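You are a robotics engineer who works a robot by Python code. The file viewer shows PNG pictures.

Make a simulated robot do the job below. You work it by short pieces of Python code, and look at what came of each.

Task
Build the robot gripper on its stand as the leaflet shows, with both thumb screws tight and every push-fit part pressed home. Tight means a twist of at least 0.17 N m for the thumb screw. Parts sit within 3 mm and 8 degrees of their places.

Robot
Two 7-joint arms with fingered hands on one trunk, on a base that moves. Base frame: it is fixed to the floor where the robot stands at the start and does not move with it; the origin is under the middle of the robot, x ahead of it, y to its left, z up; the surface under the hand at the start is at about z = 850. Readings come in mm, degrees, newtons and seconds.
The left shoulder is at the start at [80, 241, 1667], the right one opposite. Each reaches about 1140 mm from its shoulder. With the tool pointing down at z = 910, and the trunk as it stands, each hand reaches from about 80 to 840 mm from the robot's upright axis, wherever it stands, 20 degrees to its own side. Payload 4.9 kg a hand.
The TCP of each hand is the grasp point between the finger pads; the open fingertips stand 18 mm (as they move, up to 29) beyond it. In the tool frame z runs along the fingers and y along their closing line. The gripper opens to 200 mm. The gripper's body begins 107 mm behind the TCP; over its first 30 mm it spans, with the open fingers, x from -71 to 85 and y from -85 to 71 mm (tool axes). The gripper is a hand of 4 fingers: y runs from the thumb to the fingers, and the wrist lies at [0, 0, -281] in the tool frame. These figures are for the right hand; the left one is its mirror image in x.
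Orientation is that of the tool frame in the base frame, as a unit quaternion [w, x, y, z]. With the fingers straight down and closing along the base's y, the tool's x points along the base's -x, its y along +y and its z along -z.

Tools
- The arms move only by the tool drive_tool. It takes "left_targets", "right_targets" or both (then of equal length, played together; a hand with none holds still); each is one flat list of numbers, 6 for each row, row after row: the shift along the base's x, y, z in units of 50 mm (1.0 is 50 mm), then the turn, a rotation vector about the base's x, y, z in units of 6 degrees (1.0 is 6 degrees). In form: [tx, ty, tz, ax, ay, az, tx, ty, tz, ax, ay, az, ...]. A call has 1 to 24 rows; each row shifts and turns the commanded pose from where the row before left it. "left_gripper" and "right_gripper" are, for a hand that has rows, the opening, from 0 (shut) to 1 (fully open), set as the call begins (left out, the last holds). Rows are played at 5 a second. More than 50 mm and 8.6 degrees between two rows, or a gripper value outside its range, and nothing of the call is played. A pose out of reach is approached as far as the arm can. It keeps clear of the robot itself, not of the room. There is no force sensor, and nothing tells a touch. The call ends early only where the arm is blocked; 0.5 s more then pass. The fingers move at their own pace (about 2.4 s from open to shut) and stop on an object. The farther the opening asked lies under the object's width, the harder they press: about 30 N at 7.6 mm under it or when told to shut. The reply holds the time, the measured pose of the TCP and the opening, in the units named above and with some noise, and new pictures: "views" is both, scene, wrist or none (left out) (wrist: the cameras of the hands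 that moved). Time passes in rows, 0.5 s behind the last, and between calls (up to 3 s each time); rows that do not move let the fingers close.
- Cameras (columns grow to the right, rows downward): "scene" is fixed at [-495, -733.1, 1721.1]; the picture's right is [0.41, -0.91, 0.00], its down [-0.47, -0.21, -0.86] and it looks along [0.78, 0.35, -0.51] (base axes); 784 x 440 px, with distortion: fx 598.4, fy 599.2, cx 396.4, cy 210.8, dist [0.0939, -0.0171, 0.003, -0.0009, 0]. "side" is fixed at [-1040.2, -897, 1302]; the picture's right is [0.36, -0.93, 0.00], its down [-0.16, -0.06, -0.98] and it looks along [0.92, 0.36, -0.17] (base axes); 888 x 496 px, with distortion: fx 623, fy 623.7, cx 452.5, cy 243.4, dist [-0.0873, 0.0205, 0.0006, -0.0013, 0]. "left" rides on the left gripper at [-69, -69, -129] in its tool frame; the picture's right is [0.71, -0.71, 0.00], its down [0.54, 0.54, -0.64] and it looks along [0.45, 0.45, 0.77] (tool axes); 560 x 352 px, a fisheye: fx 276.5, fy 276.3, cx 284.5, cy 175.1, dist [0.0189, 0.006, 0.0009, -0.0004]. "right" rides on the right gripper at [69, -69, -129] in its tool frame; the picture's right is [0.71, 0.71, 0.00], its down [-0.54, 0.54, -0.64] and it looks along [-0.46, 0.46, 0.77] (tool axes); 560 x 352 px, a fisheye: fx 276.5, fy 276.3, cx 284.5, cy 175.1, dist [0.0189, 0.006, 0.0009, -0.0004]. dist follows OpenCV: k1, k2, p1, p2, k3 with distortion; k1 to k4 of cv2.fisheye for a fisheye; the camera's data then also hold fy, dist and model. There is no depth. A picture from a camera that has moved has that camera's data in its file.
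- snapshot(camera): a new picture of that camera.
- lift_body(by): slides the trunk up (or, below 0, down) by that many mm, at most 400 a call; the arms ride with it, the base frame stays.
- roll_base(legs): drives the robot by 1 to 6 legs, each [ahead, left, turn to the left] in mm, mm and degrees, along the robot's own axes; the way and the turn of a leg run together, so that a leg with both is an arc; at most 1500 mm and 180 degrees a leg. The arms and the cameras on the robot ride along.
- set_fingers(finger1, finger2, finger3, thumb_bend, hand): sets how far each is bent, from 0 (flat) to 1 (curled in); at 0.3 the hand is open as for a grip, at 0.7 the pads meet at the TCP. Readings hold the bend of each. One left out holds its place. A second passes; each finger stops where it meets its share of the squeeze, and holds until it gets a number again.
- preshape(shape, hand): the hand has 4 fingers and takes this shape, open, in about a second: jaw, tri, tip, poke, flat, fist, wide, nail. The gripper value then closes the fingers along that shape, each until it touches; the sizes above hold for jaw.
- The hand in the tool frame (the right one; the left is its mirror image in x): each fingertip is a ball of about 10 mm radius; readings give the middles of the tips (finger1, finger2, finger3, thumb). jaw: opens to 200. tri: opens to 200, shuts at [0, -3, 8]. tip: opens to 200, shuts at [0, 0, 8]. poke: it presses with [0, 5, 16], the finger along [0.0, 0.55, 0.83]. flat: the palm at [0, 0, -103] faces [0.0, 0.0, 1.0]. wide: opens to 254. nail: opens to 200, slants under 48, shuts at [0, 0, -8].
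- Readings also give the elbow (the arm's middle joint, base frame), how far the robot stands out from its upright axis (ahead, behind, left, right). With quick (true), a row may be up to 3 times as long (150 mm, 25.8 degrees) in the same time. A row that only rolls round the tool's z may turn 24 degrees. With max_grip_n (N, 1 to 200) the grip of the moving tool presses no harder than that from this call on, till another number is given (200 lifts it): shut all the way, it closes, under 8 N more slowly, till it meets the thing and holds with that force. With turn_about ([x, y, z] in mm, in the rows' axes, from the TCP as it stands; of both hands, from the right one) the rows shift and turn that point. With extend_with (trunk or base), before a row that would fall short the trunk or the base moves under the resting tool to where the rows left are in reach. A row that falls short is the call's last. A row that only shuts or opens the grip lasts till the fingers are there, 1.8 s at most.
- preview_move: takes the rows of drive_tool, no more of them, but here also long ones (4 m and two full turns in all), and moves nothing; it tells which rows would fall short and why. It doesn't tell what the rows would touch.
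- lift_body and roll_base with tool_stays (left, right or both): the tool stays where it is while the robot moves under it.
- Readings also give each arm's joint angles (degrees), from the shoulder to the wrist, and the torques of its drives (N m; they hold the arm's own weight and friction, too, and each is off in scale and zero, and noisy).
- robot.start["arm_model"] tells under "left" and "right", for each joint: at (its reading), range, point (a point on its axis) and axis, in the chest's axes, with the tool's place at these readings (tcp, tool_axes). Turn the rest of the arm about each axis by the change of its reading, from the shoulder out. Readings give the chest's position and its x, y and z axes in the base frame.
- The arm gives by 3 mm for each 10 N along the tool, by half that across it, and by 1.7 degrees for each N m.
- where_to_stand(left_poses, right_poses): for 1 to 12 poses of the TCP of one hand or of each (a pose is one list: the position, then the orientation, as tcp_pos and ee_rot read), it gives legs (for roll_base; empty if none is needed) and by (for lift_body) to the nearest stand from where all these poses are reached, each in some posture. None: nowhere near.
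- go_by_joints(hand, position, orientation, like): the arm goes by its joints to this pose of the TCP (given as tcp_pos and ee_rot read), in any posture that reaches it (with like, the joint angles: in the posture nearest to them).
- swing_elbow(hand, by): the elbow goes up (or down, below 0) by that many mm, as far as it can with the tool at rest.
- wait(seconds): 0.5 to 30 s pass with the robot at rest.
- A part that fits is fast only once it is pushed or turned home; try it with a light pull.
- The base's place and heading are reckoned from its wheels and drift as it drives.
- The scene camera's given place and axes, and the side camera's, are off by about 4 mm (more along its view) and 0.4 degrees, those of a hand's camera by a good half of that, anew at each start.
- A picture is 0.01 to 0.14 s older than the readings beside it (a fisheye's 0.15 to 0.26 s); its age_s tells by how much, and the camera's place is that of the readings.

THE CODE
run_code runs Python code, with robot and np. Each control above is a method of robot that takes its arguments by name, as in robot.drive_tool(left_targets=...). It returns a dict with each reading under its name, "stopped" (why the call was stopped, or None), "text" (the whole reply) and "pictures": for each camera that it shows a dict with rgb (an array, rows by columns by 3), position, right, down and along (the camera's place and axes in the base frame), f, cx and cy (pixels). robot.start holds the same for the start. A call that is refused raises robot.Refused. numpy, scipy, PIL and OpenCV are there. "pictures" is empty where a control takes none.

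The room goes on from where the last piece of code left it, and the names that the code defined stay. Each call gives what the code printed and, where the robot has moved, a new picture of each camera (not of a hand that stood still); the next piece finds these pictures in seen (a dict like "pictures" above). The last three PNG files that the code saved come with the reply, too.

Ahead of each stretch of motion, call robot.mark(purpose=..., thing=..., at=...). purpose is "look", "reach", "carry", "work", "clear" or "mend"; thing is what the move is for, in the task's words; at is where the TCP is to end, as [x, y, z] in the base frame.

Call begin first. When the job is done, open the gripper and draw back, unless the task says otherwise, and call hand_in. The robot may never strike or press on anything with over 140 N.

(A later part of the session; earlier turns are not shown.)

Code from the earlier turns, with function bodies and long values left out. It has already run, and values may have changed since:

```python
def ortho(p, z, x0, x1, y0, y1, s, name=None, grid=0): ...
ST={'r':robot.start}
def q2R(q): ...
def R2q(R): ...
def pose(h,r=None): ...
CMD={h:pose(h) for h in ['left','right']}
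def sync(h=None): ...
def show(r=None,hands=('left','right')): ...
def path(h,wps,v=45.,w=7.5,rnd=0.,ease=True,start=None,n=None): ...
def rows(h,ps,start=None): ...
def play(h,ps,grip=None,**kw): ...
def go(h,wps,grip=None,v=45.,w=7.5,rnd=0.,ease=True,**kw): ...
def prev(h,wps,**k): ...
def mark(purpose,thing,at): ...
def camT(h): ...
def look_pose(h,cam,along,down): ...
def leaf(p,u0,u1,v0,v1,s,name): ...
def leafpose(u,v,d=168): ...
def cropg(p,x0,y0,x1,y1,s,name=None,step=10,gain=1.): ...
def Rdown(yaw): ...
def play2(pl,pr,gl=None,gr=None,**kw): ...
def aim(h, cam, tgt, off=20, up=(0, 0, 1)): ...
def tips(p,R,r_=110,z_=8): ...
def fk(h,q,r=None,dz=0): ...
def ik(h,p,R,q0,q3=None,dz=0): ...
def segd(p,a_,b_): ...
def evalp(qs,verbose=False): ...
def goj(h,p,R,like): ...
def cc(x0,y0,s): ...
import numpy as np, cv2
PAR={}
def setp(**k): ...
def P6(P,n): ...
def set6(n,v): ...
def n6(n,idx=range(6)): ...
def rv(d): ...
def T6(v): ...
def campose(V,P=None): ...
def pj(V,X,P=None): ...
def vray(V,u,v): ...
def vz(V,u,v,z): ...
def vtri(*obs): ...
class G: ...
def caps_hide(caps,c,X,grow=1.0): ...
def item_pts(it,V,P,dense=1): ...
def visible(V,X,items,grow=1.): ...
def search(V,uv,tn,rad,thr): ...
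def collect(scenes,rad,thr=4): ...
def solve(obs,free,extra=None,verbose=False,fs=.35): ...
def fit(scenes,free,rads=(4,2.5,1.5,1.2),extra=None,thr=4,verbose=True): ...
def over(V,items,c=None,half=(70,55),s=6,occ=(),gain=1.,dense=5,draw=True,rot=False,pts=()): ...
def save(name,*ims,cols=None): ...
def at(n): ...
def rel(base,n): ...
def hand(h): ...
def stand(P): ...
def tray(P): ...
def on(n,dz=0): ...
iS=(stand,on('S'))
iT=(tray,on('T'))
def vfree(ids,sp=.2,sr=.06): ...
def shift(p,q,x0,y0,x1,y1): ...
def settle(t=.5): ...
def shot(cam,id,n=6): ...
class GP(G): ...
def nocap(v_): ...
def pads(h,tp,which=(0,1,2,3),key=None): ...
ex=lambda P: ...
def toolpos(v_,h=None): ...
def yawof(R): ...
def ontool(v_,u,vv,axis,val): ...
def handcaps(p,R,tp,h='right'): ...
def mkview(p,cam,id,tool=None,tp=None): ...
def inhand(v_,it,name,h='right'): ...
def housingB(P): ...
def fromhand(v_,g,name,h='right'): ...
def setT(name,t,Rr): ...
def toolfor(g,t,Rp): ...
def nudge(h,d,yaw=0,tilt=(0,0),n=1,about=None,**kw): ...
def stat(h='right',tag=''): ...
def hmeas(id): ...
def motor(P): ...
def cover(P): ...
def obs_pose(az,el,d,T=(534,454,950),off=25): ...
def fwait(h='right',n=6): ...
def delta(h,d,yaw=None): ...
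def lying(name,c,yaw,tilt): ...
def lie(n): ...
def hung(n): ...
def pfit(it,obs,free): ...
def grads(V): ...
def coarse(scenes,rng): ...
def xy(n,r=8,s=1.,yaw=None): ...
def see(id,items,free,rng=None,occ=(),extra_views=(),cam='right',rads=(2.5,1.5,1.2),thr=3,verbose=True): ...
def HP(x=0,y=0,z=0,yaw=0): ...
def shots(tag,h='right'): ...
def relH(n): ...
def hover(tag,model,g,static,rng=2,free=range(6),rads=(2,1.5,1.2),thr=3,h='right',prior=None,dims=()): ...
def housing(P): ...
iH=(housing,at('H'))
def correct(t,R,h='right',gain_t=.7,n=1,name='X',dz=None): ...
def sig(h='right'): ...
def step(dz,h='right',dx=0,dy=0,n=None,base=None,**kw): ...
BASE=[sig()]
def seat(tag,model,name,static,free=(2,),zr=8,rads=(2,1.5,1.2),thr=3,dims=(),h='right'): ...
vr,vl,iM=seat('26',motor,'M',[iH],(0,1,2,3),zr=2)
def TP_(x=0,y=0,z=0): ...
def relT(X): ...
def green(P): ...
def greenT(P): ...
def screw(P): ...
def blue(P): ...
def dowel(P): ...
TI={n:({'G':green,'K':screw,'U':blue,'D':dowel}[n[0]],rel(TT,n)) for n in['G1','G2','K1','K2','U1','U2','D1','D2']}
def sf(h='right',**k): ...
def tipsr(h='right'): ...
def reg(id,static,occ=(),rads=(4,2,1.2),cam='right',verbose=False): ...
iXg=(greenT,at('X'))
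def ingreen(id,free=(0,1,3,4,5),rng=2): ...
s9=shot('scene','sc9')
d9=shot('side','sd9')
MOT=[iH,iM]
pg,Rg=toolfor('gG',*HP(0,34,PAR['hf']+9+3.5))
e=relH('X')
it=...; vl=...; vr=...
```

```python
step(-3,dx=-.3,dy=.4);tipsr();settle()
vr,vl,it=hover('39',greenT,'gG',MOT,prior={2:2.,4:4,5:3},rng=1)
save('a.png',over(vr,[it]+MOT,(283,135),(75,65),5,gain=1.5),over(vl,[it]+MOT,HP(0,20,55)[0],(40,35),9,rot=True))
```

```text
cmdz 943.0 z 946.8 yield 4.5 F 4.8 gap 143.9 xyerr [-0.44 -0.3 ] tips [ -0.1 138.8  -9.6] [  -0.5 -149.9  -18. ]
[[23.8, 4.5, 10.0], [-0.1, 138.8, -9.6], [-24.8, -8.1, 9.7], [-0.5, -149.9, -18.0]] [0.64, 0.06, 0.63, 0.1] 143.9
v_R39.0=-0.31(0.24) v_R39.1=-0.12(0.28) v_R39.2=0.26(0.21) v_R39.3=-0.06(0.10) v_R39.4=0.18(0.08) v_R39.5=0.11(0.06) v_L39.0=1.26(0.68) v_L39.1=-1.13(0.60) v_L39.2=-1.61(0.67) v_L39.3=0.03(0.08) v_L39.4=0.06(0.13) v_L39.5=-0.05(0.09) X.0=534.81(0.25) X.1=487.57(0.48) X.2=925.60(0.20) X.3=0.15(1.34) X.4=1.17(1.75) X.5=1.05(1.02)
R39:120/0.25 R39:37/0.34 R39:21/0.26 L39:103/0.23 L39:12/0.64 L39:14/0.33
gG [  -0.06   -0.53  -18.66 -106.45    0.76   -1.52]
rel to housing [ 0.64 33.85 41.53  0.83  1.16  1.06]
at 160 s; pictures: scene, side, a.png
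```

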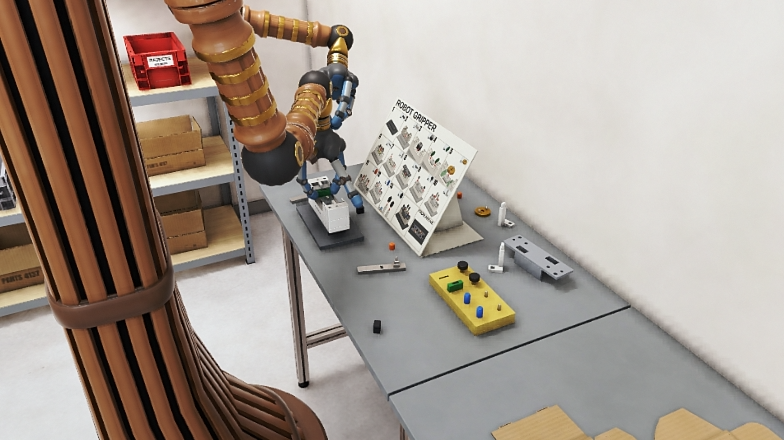

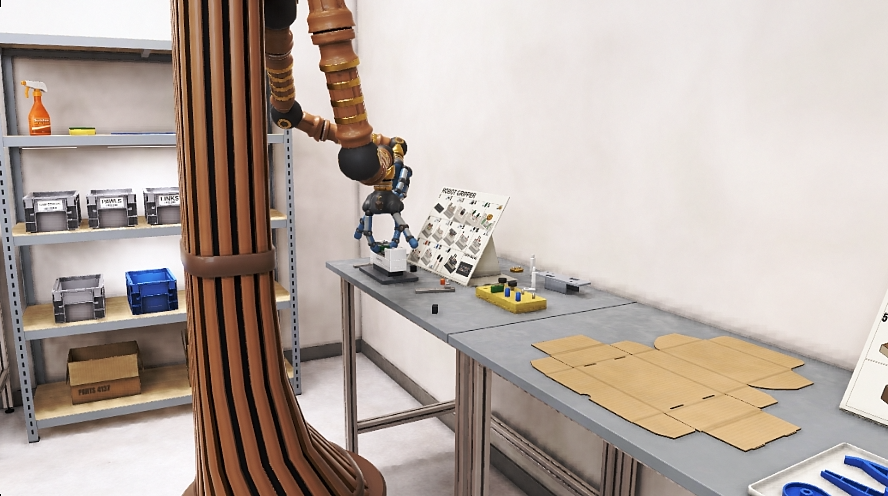

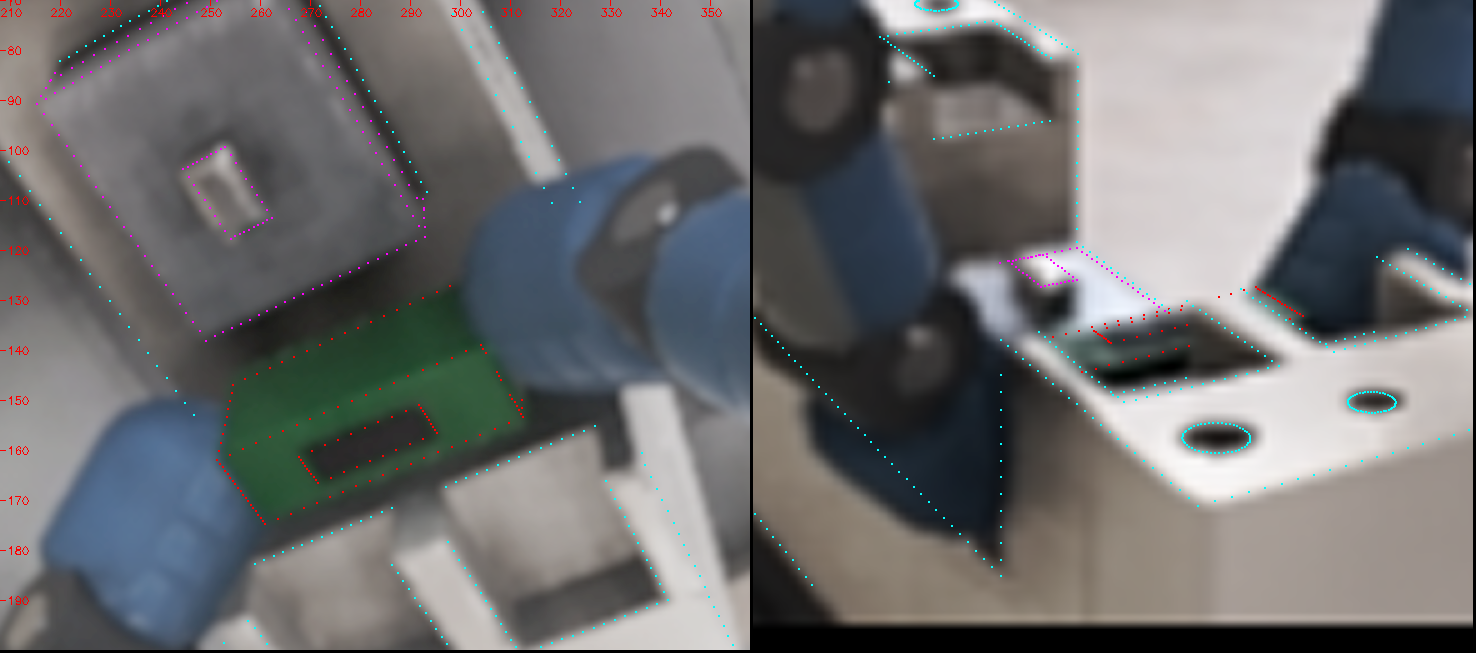

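```python
step(-4,dx=-.3,dy=-.3);tipsr();settle()
vr,vl,it=hover('40',greenT,'gG',MOT,prior={2:2.,4:4,5:3},rng=1)
save('a.png',over(vr,[it]+MOT,(283,135),(75,65),5,gain=1.5),over(vl,[it]+MOT,HP(0,20,55)[0],(40,35),9,rot=True))
```

```text
cmdz 939.0 z 941.3 yield 3.0 F 6.2 gap 143.9 xyerr [-0.85  0.06] tips [ -0.1 138.8  -9.6] [  -0.5 -149.9  -18. ]
[[23.8, 4.5, 10.0], [-0.1, 138.8, -9.6], [-24.6, -9.0, 10.2], [-0.5, -149.9, -18.0]] [0.64, 0.06, 0.63, 0.1] 143.9
v_R40.0=-0.58(0.23) v_R40.1=0.46(0.26) v_R40.2=-0.16(0.20) v_R40.3=-0.06(0.10) v_R40.4=0.20(0.08) v_R40.5=0.05(0.05) v_L40.0=1.34(0.71) v_L40.1=-1.24(0.63) v_L40.2=-1.60(0.69) v_L40.3=0.02(0.08) v_L40.4=0.05(0.13) v_L40.5=-0.07(0.09) X.0=535.19(0.45) X.1=486.64(0.53) X.2=921.69(0.28) X.3=-0.79(2.67) X.4=-0.47(1.80) X.5=-0.55(1.58)
R40:121/0.26 R40:35/0.25 R40:19/0.19 L40:99/0.23 L40:15/0.61 L40:7/0.43
gG [  -0.89   -0.77  -19.01 -107.38   -0.17    0.43]
rel to housing [ 1.04 32.92 37.62 -0.11 -0.47 -0.55]
at 162 s; pictures: scene, right, side, a.png
```

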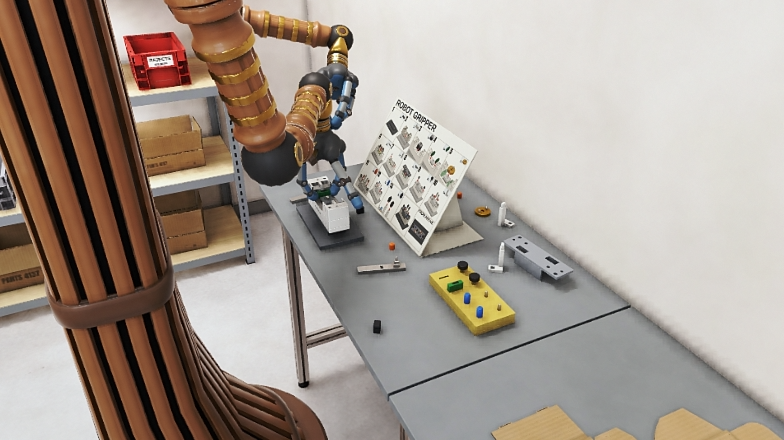

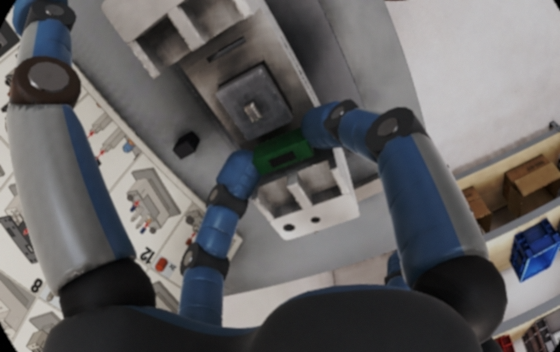

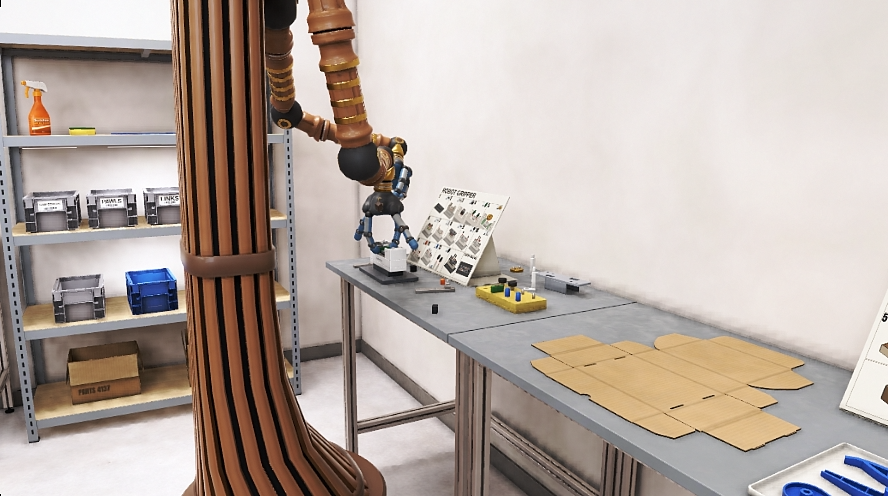

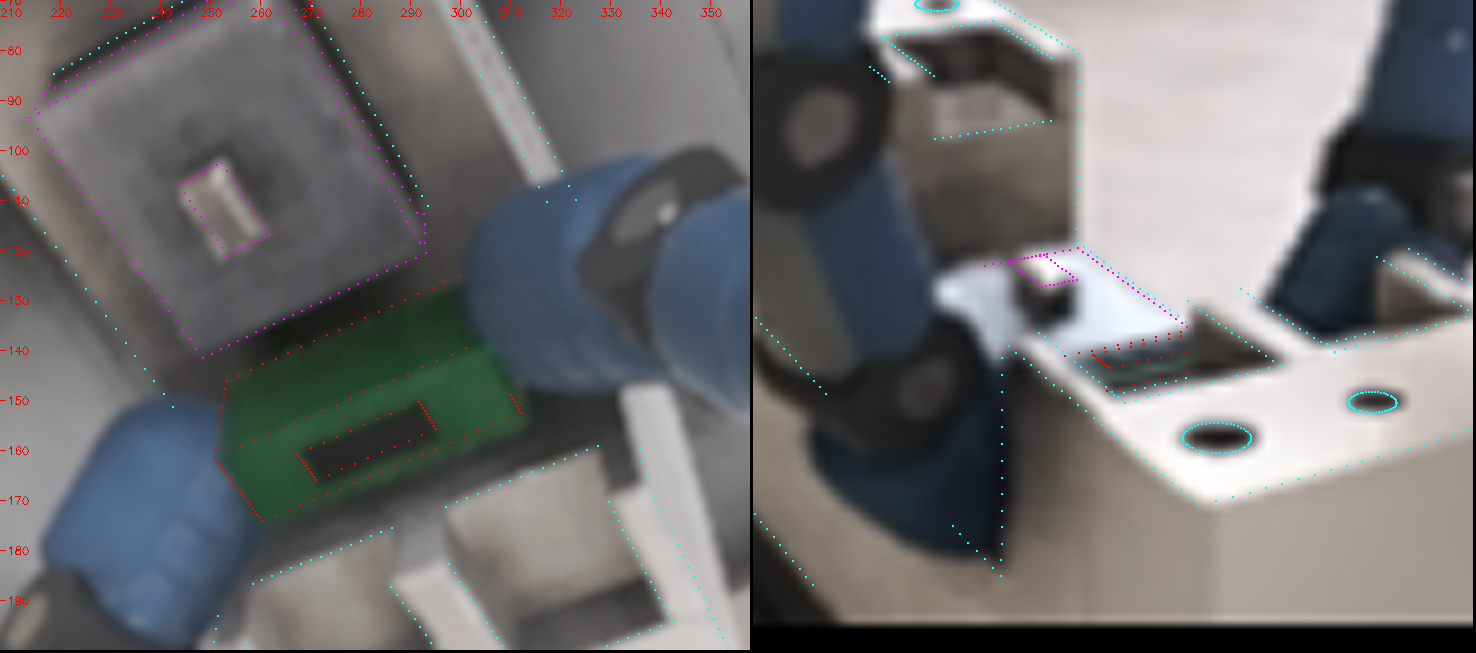

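```python
mark('work','green board',CMD['right'][0]-[0,0,3])
step(-5);tipsr()
set6('GL',[0,33.95,36,0,0,0]);vr,vl,iGL=seat('41',green,'GL',MOT,(0,2,3),zr=2)
step(4)
sf(finger1=.605,finger3=.605);settle();tipsr()
vr,vl,iGL=seat('42',green,'GL',MOT,(0,2,3),zr=2)
save('a.png',over(vr,[iGL]+MOT,(283,135),(75,65),5,gain=1.5),over(vl,[iGL]+MOT,HP(0,20,55)[0],(40,35),9,rot=True))
```

```text
cmdz 934.0 z 941.2 yield 7.9 F 13.7 gap 143.1 xyerr [1.16 1.09] tips [ -0.1 138.8  -9.6] [  -0.1 -150.   -17. ]
[[24.3, 4.0, 9.6], [-0.1, 138.8, -9.6], [-24.6, -9.0, 10.2], [-0.1, -150.0, -17.0]] [0.64, 0.06, 0.64, 0.1] 143.1
GL [ 0.63 33.95 37.85 -1.32  0.    0.  ] {}
cmdz 938.0 z 941.4 yield 4.1 F 6.8 gap 143.2 xyerr [1.24 1.15] tips [ -0.1 138.8  -9.6] [  -0.1 -150.   -17. ]
[[33.6, 1.3, 9.8], [-0.1, 138.8, -9.6], [-38.3, 4.4, 8.8], [0.1, -148.3, -16.2]] [0.6, 0.06, 0.58, 0.11] 139.9
GL [ 0.14 33.95 37.89 -1.83  0.    0.  ] {}
at 164 s; pictures: scene, right, side, a.png
```

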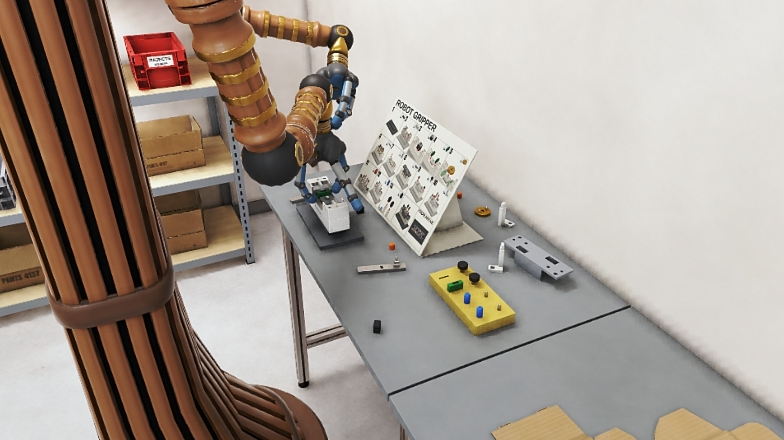

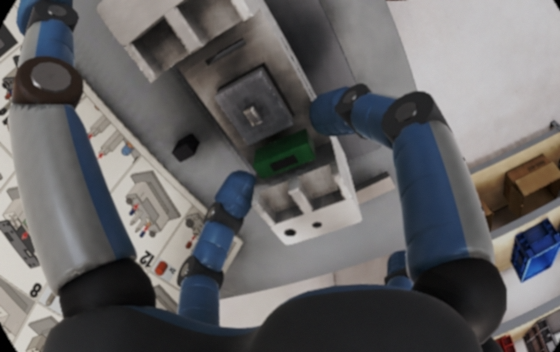

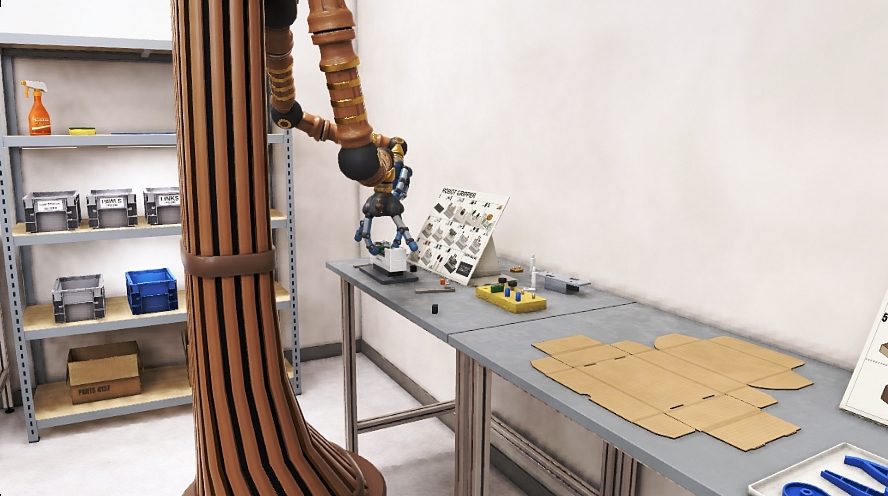

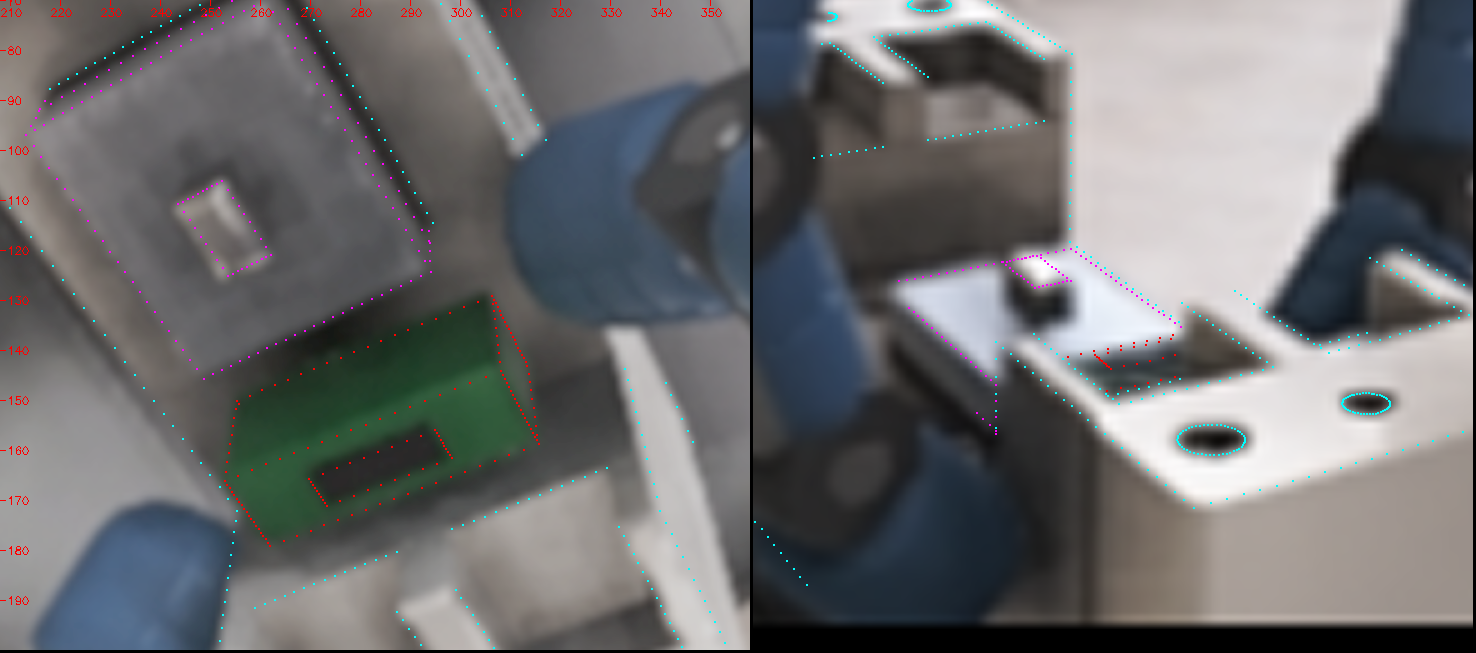

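```python
t_,_=HP(0,33.6,PAR['hf']+2.7+16.5)
mark('work','green board',t_+[0,0,15])
go('right',[([*CMD['right'][0][:2],980],)])
go('right',[([t_[0]-.5,t_[1]-1,980],Rdown(-.7))],grip=5/200,max_grip_n=200);fwait();tipsr()
go('right',[([t_[0]-.5,t_[1]-1,t_[2]+24],)]);settle()
vr,p,R=reg('R43',MOT,[iGL]);BASE[0]=sig();print(t_)
save('a.png',over(vr,[iGL,pads('right',ST['r']['right_fingertips'],(1,3))]+MOT,(283,135),(75,65),5,gain=1.5))
```

```text
[[143.0, 0.1, -10.9], [0.1, 12.1, 7.1], [-146.1, 0.1, -12.7], [-0.1, -13.6, 9.3]] [0.0, 0.69, 0.0, 0.69] 4.3
R43 tool [533.07 486.56 961.58] yaw -0.5 -cmd [-0.6   0.24 -0.86]
[534.17 487.33 938.44]
at 171 s; pictures: scene, right, side, a.png
```

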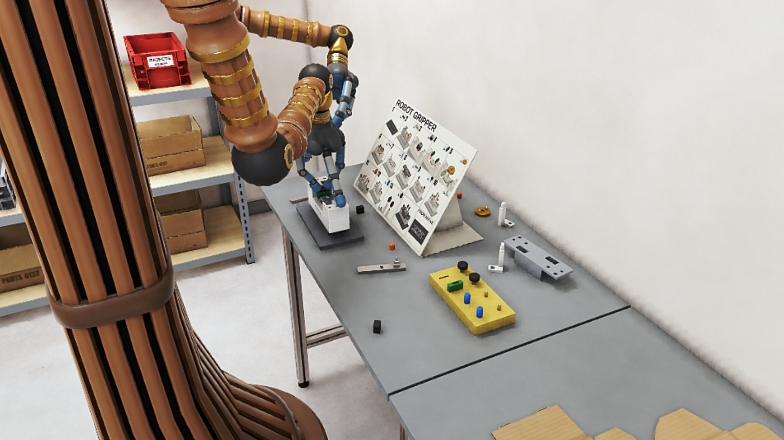

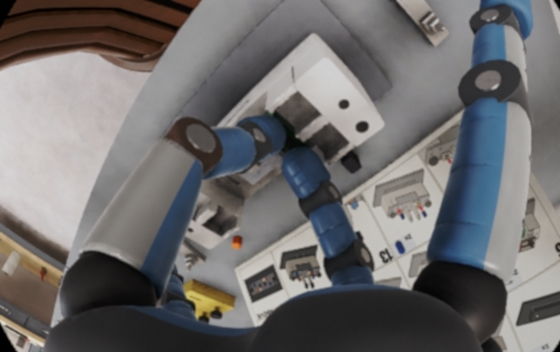

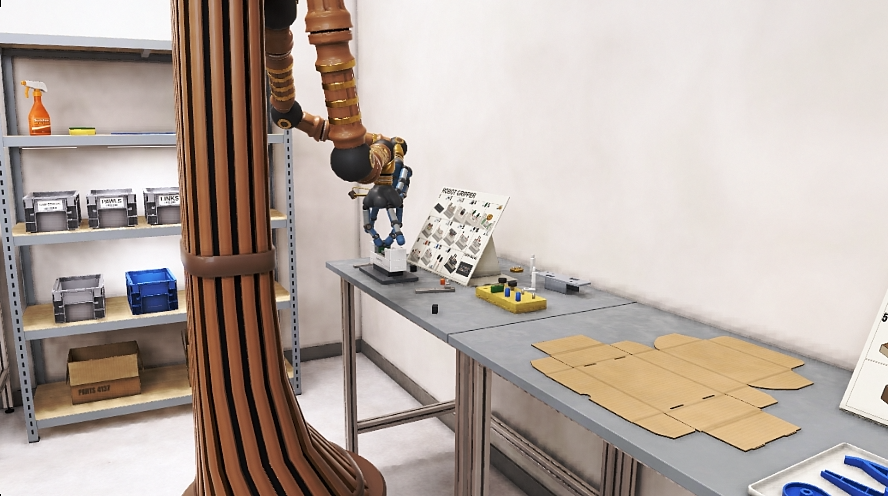

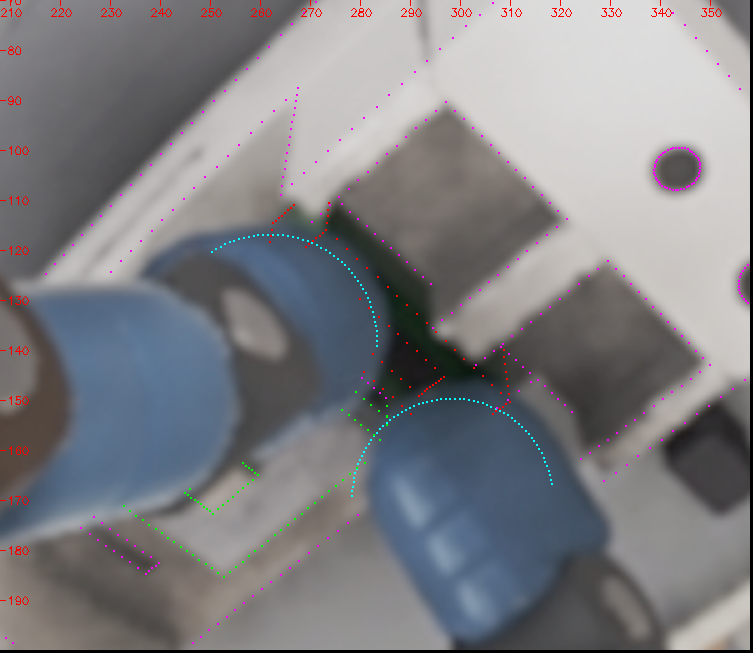

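```python
step(-7,dx=.6);step(-5);step(-5);step(-5)
step(24,n=3);settle()
vr,vl,iGL=seat('44',green,'GL',MOT,(2,),zr=3)
save('a.png',over(vr,[iGL]+MOT,(283,135),(60,50),5,gain=1.8),over(vl,[iGL]+MOT,HP(0,20,55)[0],(40,35),9,rot=True,gain=1.4))
```

```text
cmdz 955.4 z 956.4 yield 0.8 F 4.6 gap 6.4 xyerr [-0.34  0.59] tips [-0.3 11.1  6.4] [  0.3 -12.2   8.9]
cmdz 950.4 z 956.6 yield 6.0 F 10.1 gap 4.6 xyerr [-0.44  0.25] tips [ 0.2 10.8  8.1] [  0.7 -10.7   8.4]
cmdz 945.4 z 956.2 yield 10.6 F 17.7 gap 5.5 xyerr [-0.27  0.52] tips [ 0.  11.2  6.9] [  0.6 -10.6   6.8]
cmdz 940.4 z 956.1 yield 15.5 F 25.5 gap 5.5 xyerr [-0.12  0.65] tips [ 0.  11.2  6.9] [  0.6 -10.6   6.8]
cmdz 964.4 z 964.1 yield -0.5 F -0.1 gap 5.1 xyerr [-1.13 -0.33] tips [ 0.2 17.  11.1] [  0.  -15.3  10.1]
GL [ 0.14 33.95 36.31 -1.83  0.    0.  ] {}
at 177 s; pictures: scene, side, a.png
```

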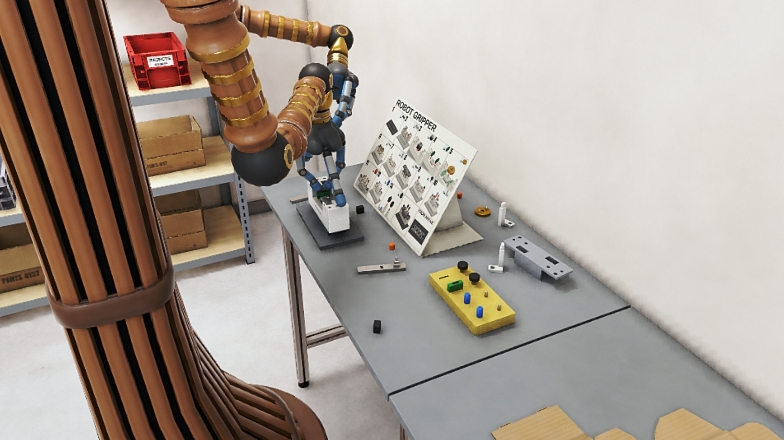

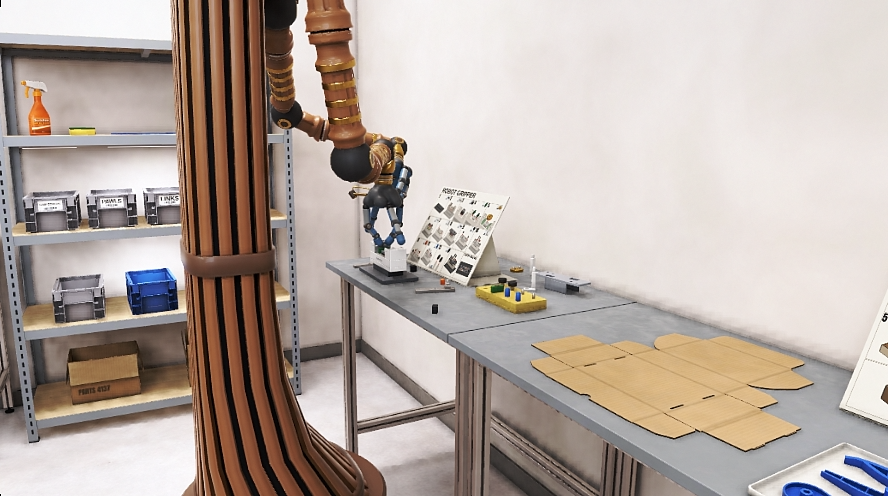

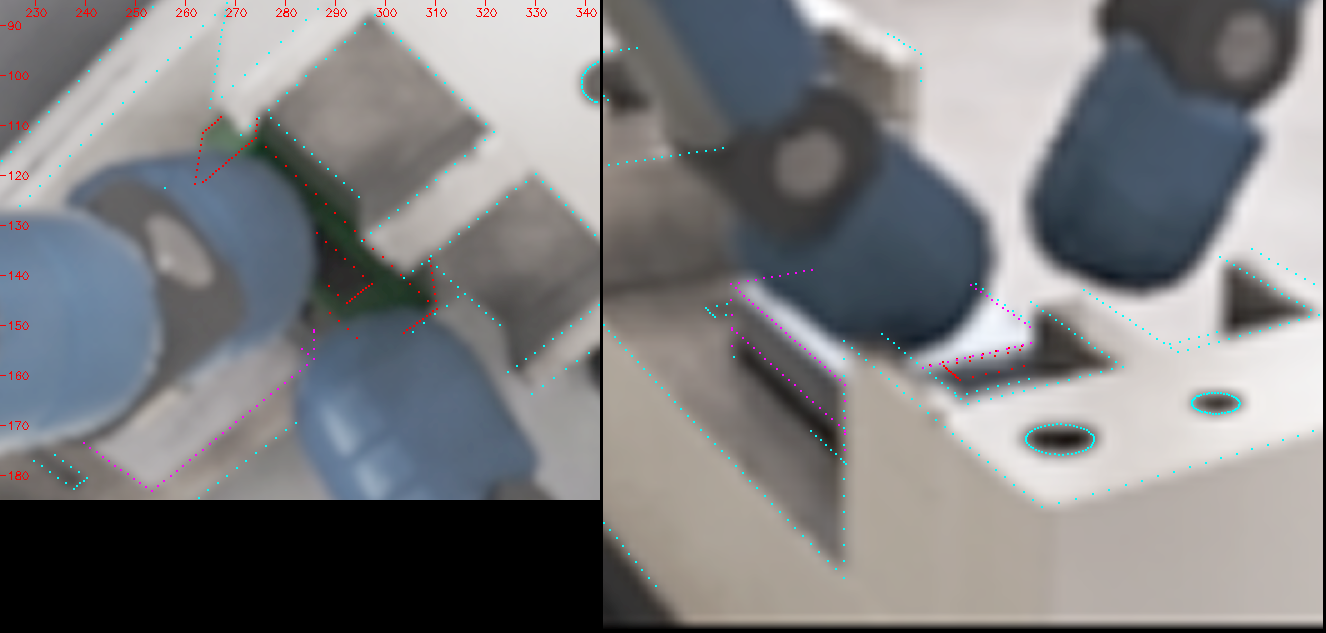

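```python
tg,_=TI['G1'][1](PAR,None)
mark('reach','green board',tg+[0,0,19])
go('right',[([533,480,985],),([510,385,985],Rdown(0))],grip=60/200,rnd=.3);settle()
vr,vl=shots('45');s9=shot('scene','sc9',12)
vf=vfree(['R45','L45'],1.5,.15)
fit([(vr,MOT+[iS],[iGL]),(vl,MOT,[iGL]),(s9,MOT+[iS],[iGL])],vf+n6('H',(0,1,3))+n6('M',(0,1,3)),rads=(3.5,1.5,1.2))
fit([(vr,[iGL],MOT),(vl,[iGL],MOT),(s9,[iGL],MOT)],n6('GL',(0,1,2,3)),rads=(2.5,1.5,1.2))
save('a.png',over(vr,[iGL]+MOT,HP(0,34,45)[0],(45,40),8,gain=1.5),over(s9,[iGL]+MOT,HP(0,20,45)[0],(20,20),16,gain=1.2))
```

```text
v_R45.0=-1.78(0.34) v_R45.1=-0.50(0.56) v_R45.2=-0.16(0.18) v_R45.3=-0.04(0.12) v_R45.4=-0.02(0.08) v_R45.5=-0.00(0.10) v_L45.0=1.08(0.69) v_L45.1=-0.56(0.62) v_L45.2=-0.67(0.63) v_L45.3=-0.14(0.07) v_L45.4=0.02(0.12) v_L45.5=-0.08(0.10) H.0=534.08(0.12) H.1=454.16(0.30) H.3=-0.66(0.09) M.0=-2.14(0.13) M.1=-0.31(0.14) M.3=-0.76(0.76)
R45:119/0.19 R45:29/0.35 R45:19/0.20 L45:145/0.20 L45:24/0.45 sc9:123/0.15 sc9:30/0.31 sc9:68/0.24
GL.0=0.29(0.16) GL.1=33.85(0.16) GL.2=36.39(0.26) GL.3=-0.59(0.61)
R45:30/0.26 L45:7/0.22 sc9:32/0.27
at 178 s; pictures: scene, right, side, a.png
```

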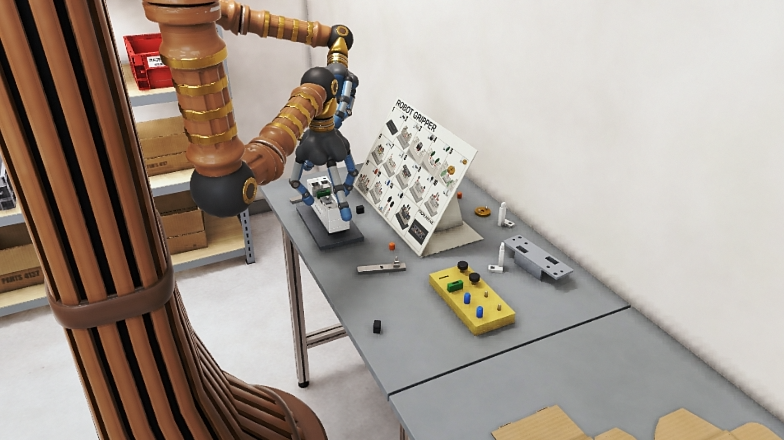

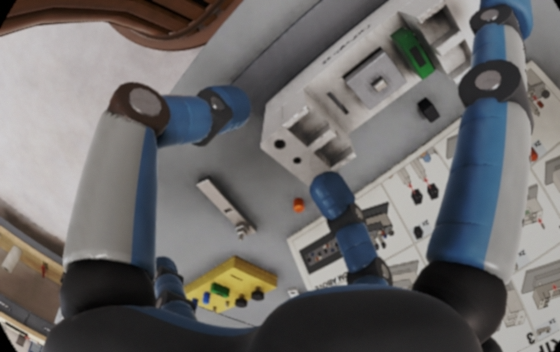

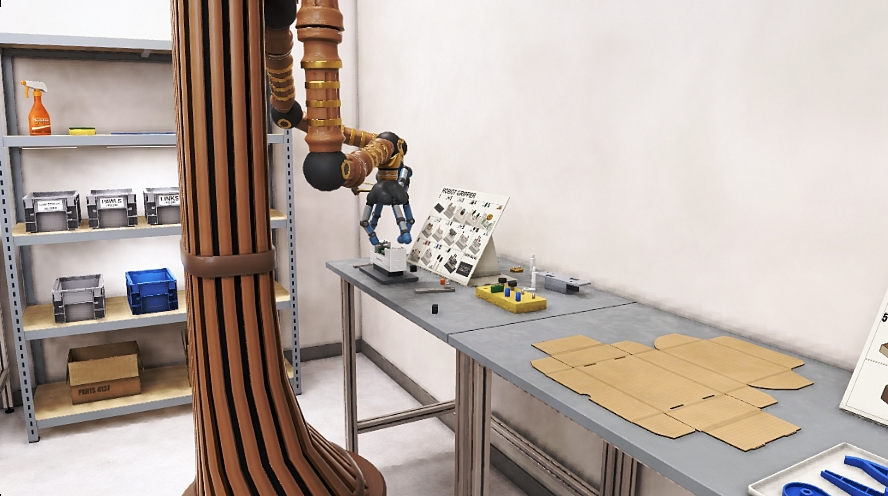

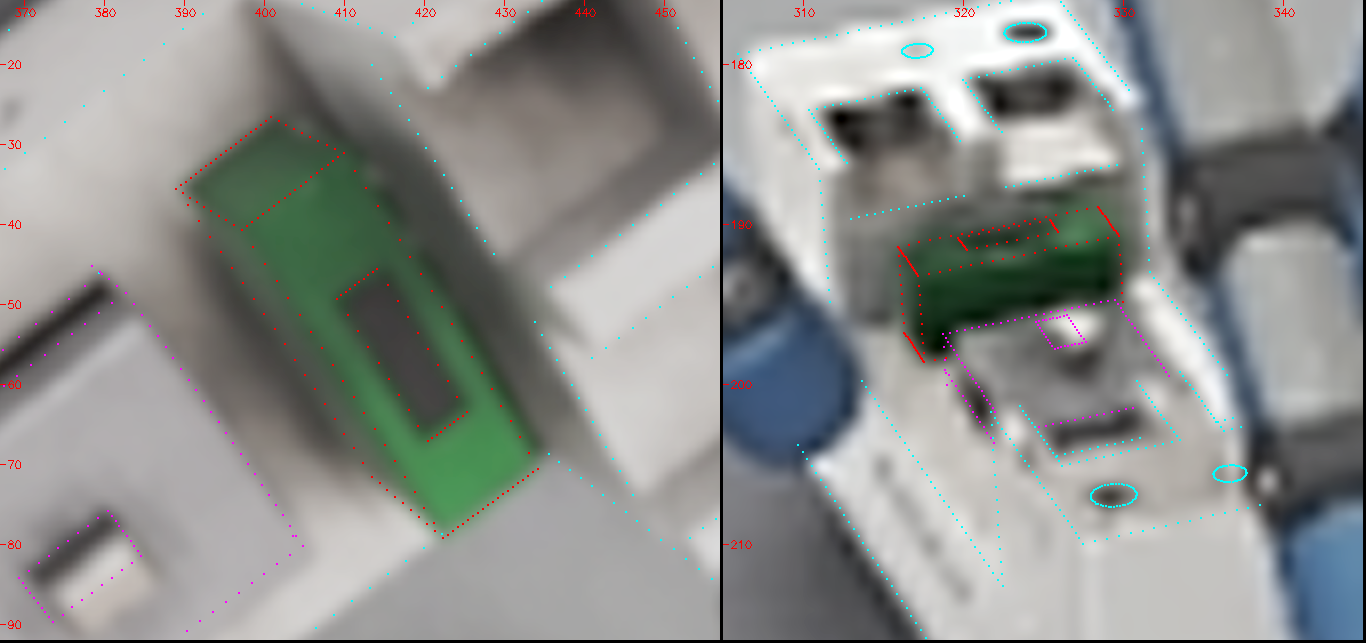

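```python
set6('M',[.3,0,12.8,0,0,0]);fit([(vr,[iM],[iH]),(vl,[iM],[iH])],n6('M',(0,1,3)),rads=(1.5,1.2),verbose=False);print(P6(PAR,'M'))
go('right',[([600,170,985],)],max_grip_n=200)
sf(finger1=.65,finger3=.65,finger2=.4,thumb_bend=.5)
go('right',[([tg[0],tg[1]+5,955],Rdown(1)),([tg[0],tg[1],922],)],rnd=.6);fwait();tipsr()
vr,p,R=reg('R46',[TI[n] for n in['G1','K1','K2','U1']]+[iT])
save('a.png',over(vr,[TI['G1'],TI['K1'],iT,pads('right',ST['r']['right_fingertips'])],(283,140),(100,80),4))
```

```text
[ 0.48 -0.27 12.8  -0.13  0.    0.  ]
[[22.5, 0.4, 8.2], [-0.1, 85.4, 8.1], [-22.3, 0.0, 8.2], [0.2, -60.2, 8.5]] [0.65, 0.4, 0.65, 0.5] 49.4
R46 tool [684.93  36.72 922.  ] yaw 1.1 -cmd [-1.74  0.15 -0.  ]
at 184 s; pictures: scene, right, side, a.png
```

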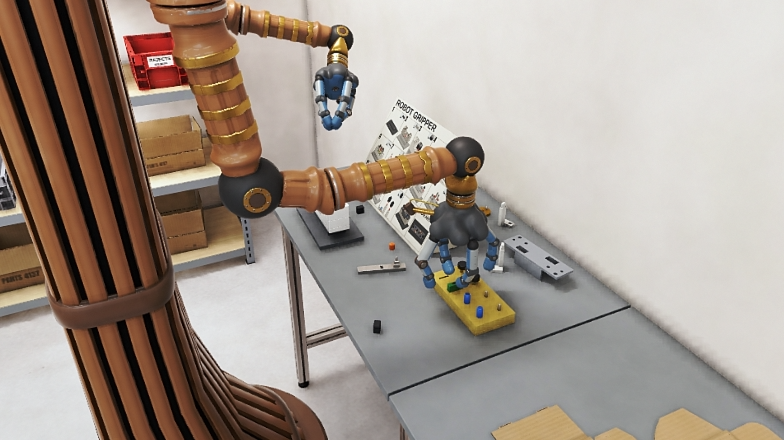

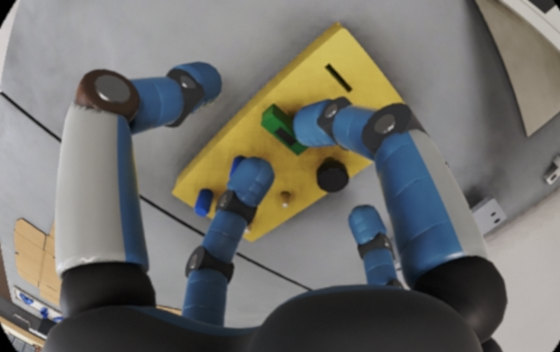

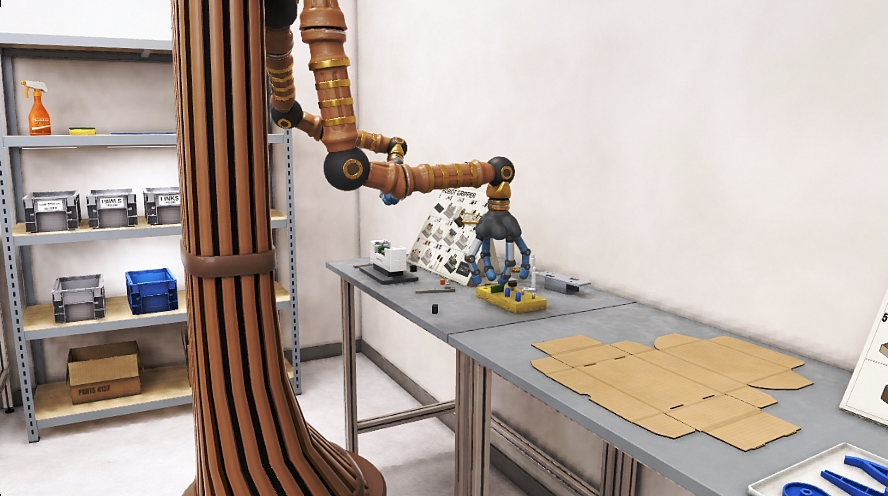

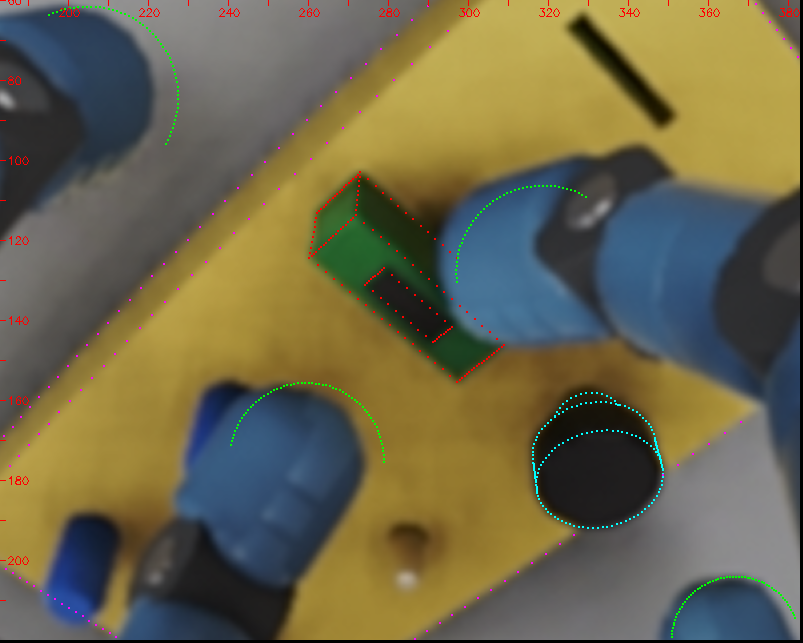

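```python
_pads0=pads
def pads(h,tp,which=(0,1,2,3),key=None):
    f,_=_pads0(h,tp,which,key);return (f,lambda P,v_:toolpos(v_,h) if v_['cam']==h else v_['tool'][h])
sf(finger1=.664,finger3=.664)
d_=np.r_[tg[:2]-p[:2],895.3-p[2]];BASE[0]=sig()
go('right',[delta('right',d_*[.9,.9,.2]),delta('right',d_*[.9,.9,1])],v=12);stat();tipsr()
assert sig()[0]-BASE[0][0]<2.5
sf(finger1=.70,finger3=.70);tipsr()
mark('carry','green board',HP(0,-34,55)[0])
go('right',[delta('right',[0,0,32])],v=10);settle();tipsr()
set6('gG',[0,0,-19,0,0,0]);vr=ingreen('R47')
save('a.png',over(vr,[iXg],(283,145),(60,55),5,gain=1.3))
```

```text
t 185.7 cmd [688.24  36.44 895.3 ] err [-1.64  1.73  1.9 ] rot [-0.3  0.2  0.1] gap 48.2 tq [ 1.44 15.74  2.4   6.42 -0.58 -0.26 -0.29]
[[20.9, 0.1, 8.5], [-0.1, 85.4, 8.1], [-18.6, 0.0, 7.7], [0.2, -60.2, 8.5]] [0.66, 0.4, 0.67, 0.5] 48.2
[[12.2, -0.1, 10.9], [-0.1, 85.4, 8.1], [-13.1, 0.2, 10.4], [0.2, -60.2, 8.5]] [0.67, 0.4, 0.67, 0.5] 46.8
[[10.6, 0.4, 8.6], [-0.1, 85.4, 8.1], [-14.9, -0.6, 9.6], [0.2, -60.2, 8.5]] [0.69, 0.4, 0.67, 0.5] 46.7
gG [ -0.29  -0.73 -19.    -3.36   4.23  -0.97]
at 189 s; pictures: scene, right, side, a.png
```

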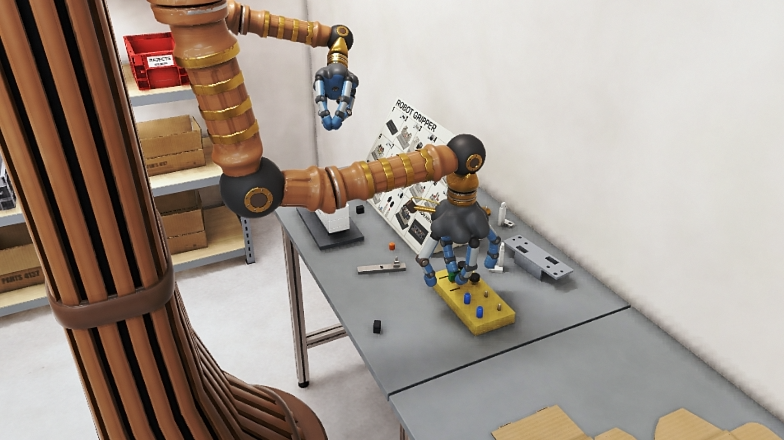

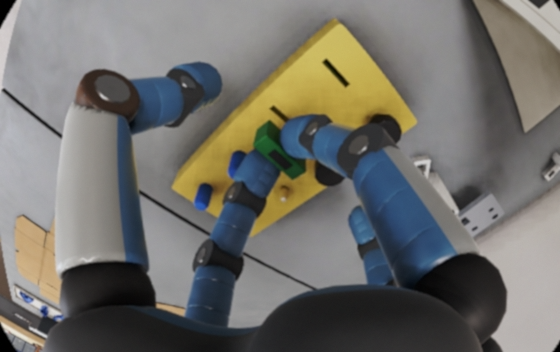

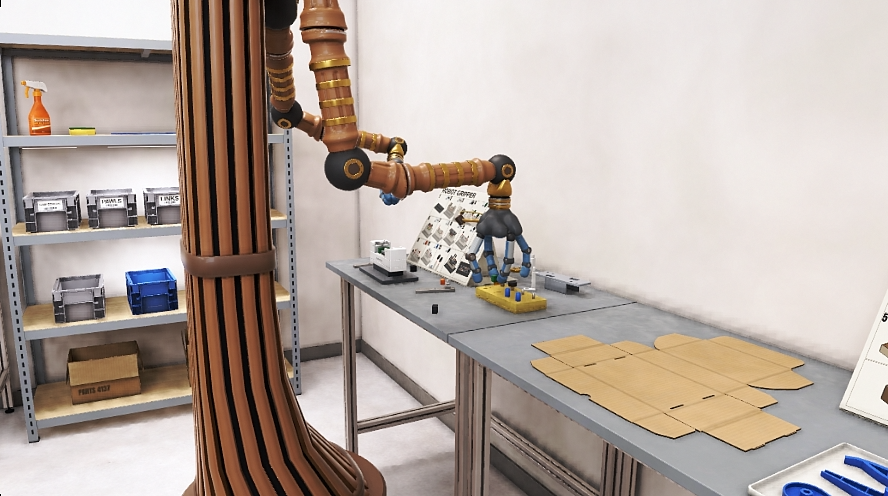

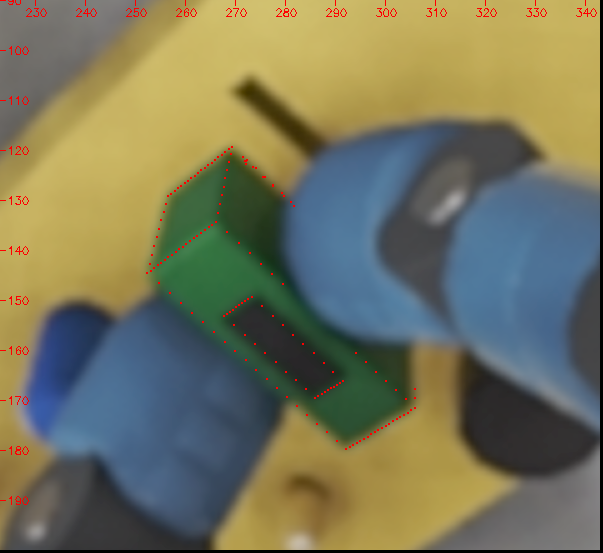

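```python
sf(finger2=.60,thumb_bend=.60);tipsr()
go('right',[([665,70,965],),([590,230,990],Rdown(1))],rnd=1.,v=35);tipsr()
sf(finger2=.655,thumb_bend=.655);tipsr();settle();tipsr()
tp=np.array(ST['r']['right_fingertips']);assert tp[1,1]-tp[3,1]<52
sf(finger1=.6,finger3=.6);tipsr()
vr=ingreen('R48')
save('a.png',over(vr,[iXg],(283,145),(60,55),5,gain=1.3))
```

```text
[[13.1, -0.5, 10.0], [-0.1, 49.6, 9.5], [-13.7, 0.2, 10.6], [-0.1, -34.8, 7.7]] [0.68, 0.53, 0.67, 0.6] 22.7
[[13.1, -0.5, 10.0], [-0.1, 49.6, 9.5], [-13.7, 0.2, 10.6], [-0.1, -34.8, 7.7]] [0.68, 0.54, 0.67, 0.6] 22.7
[[13.1, -0.5, 10.0], [-0.3, 26.5, 9.7], [-13.7, 0.2, 10.6], [0.2, -26.1, 9.0]] [0.68, 0.63, 0.67, 0.65] 13.8
[[12.0, -1.7, 9.0], [-0.5, 24.0, 10.0], [-14.9, -1.9, 9.5], [0.2, -26.1, 9.0]] [0.69, 0.64, 0.67, 0.64] 12.4
[[30.6, -1.9, 10.5], [-0.6, 30.6, 9.5], [-31.4, -1.0, 11.8], [0.5, -20.2, 5.9]] [0.61, 0.61, 0.6, 0.64] 21.3
gG [ -3.61  -0.91 -19.    -1.67   4.43   0.83]
at 195 s; pictures: scene, right, side, a.png
```

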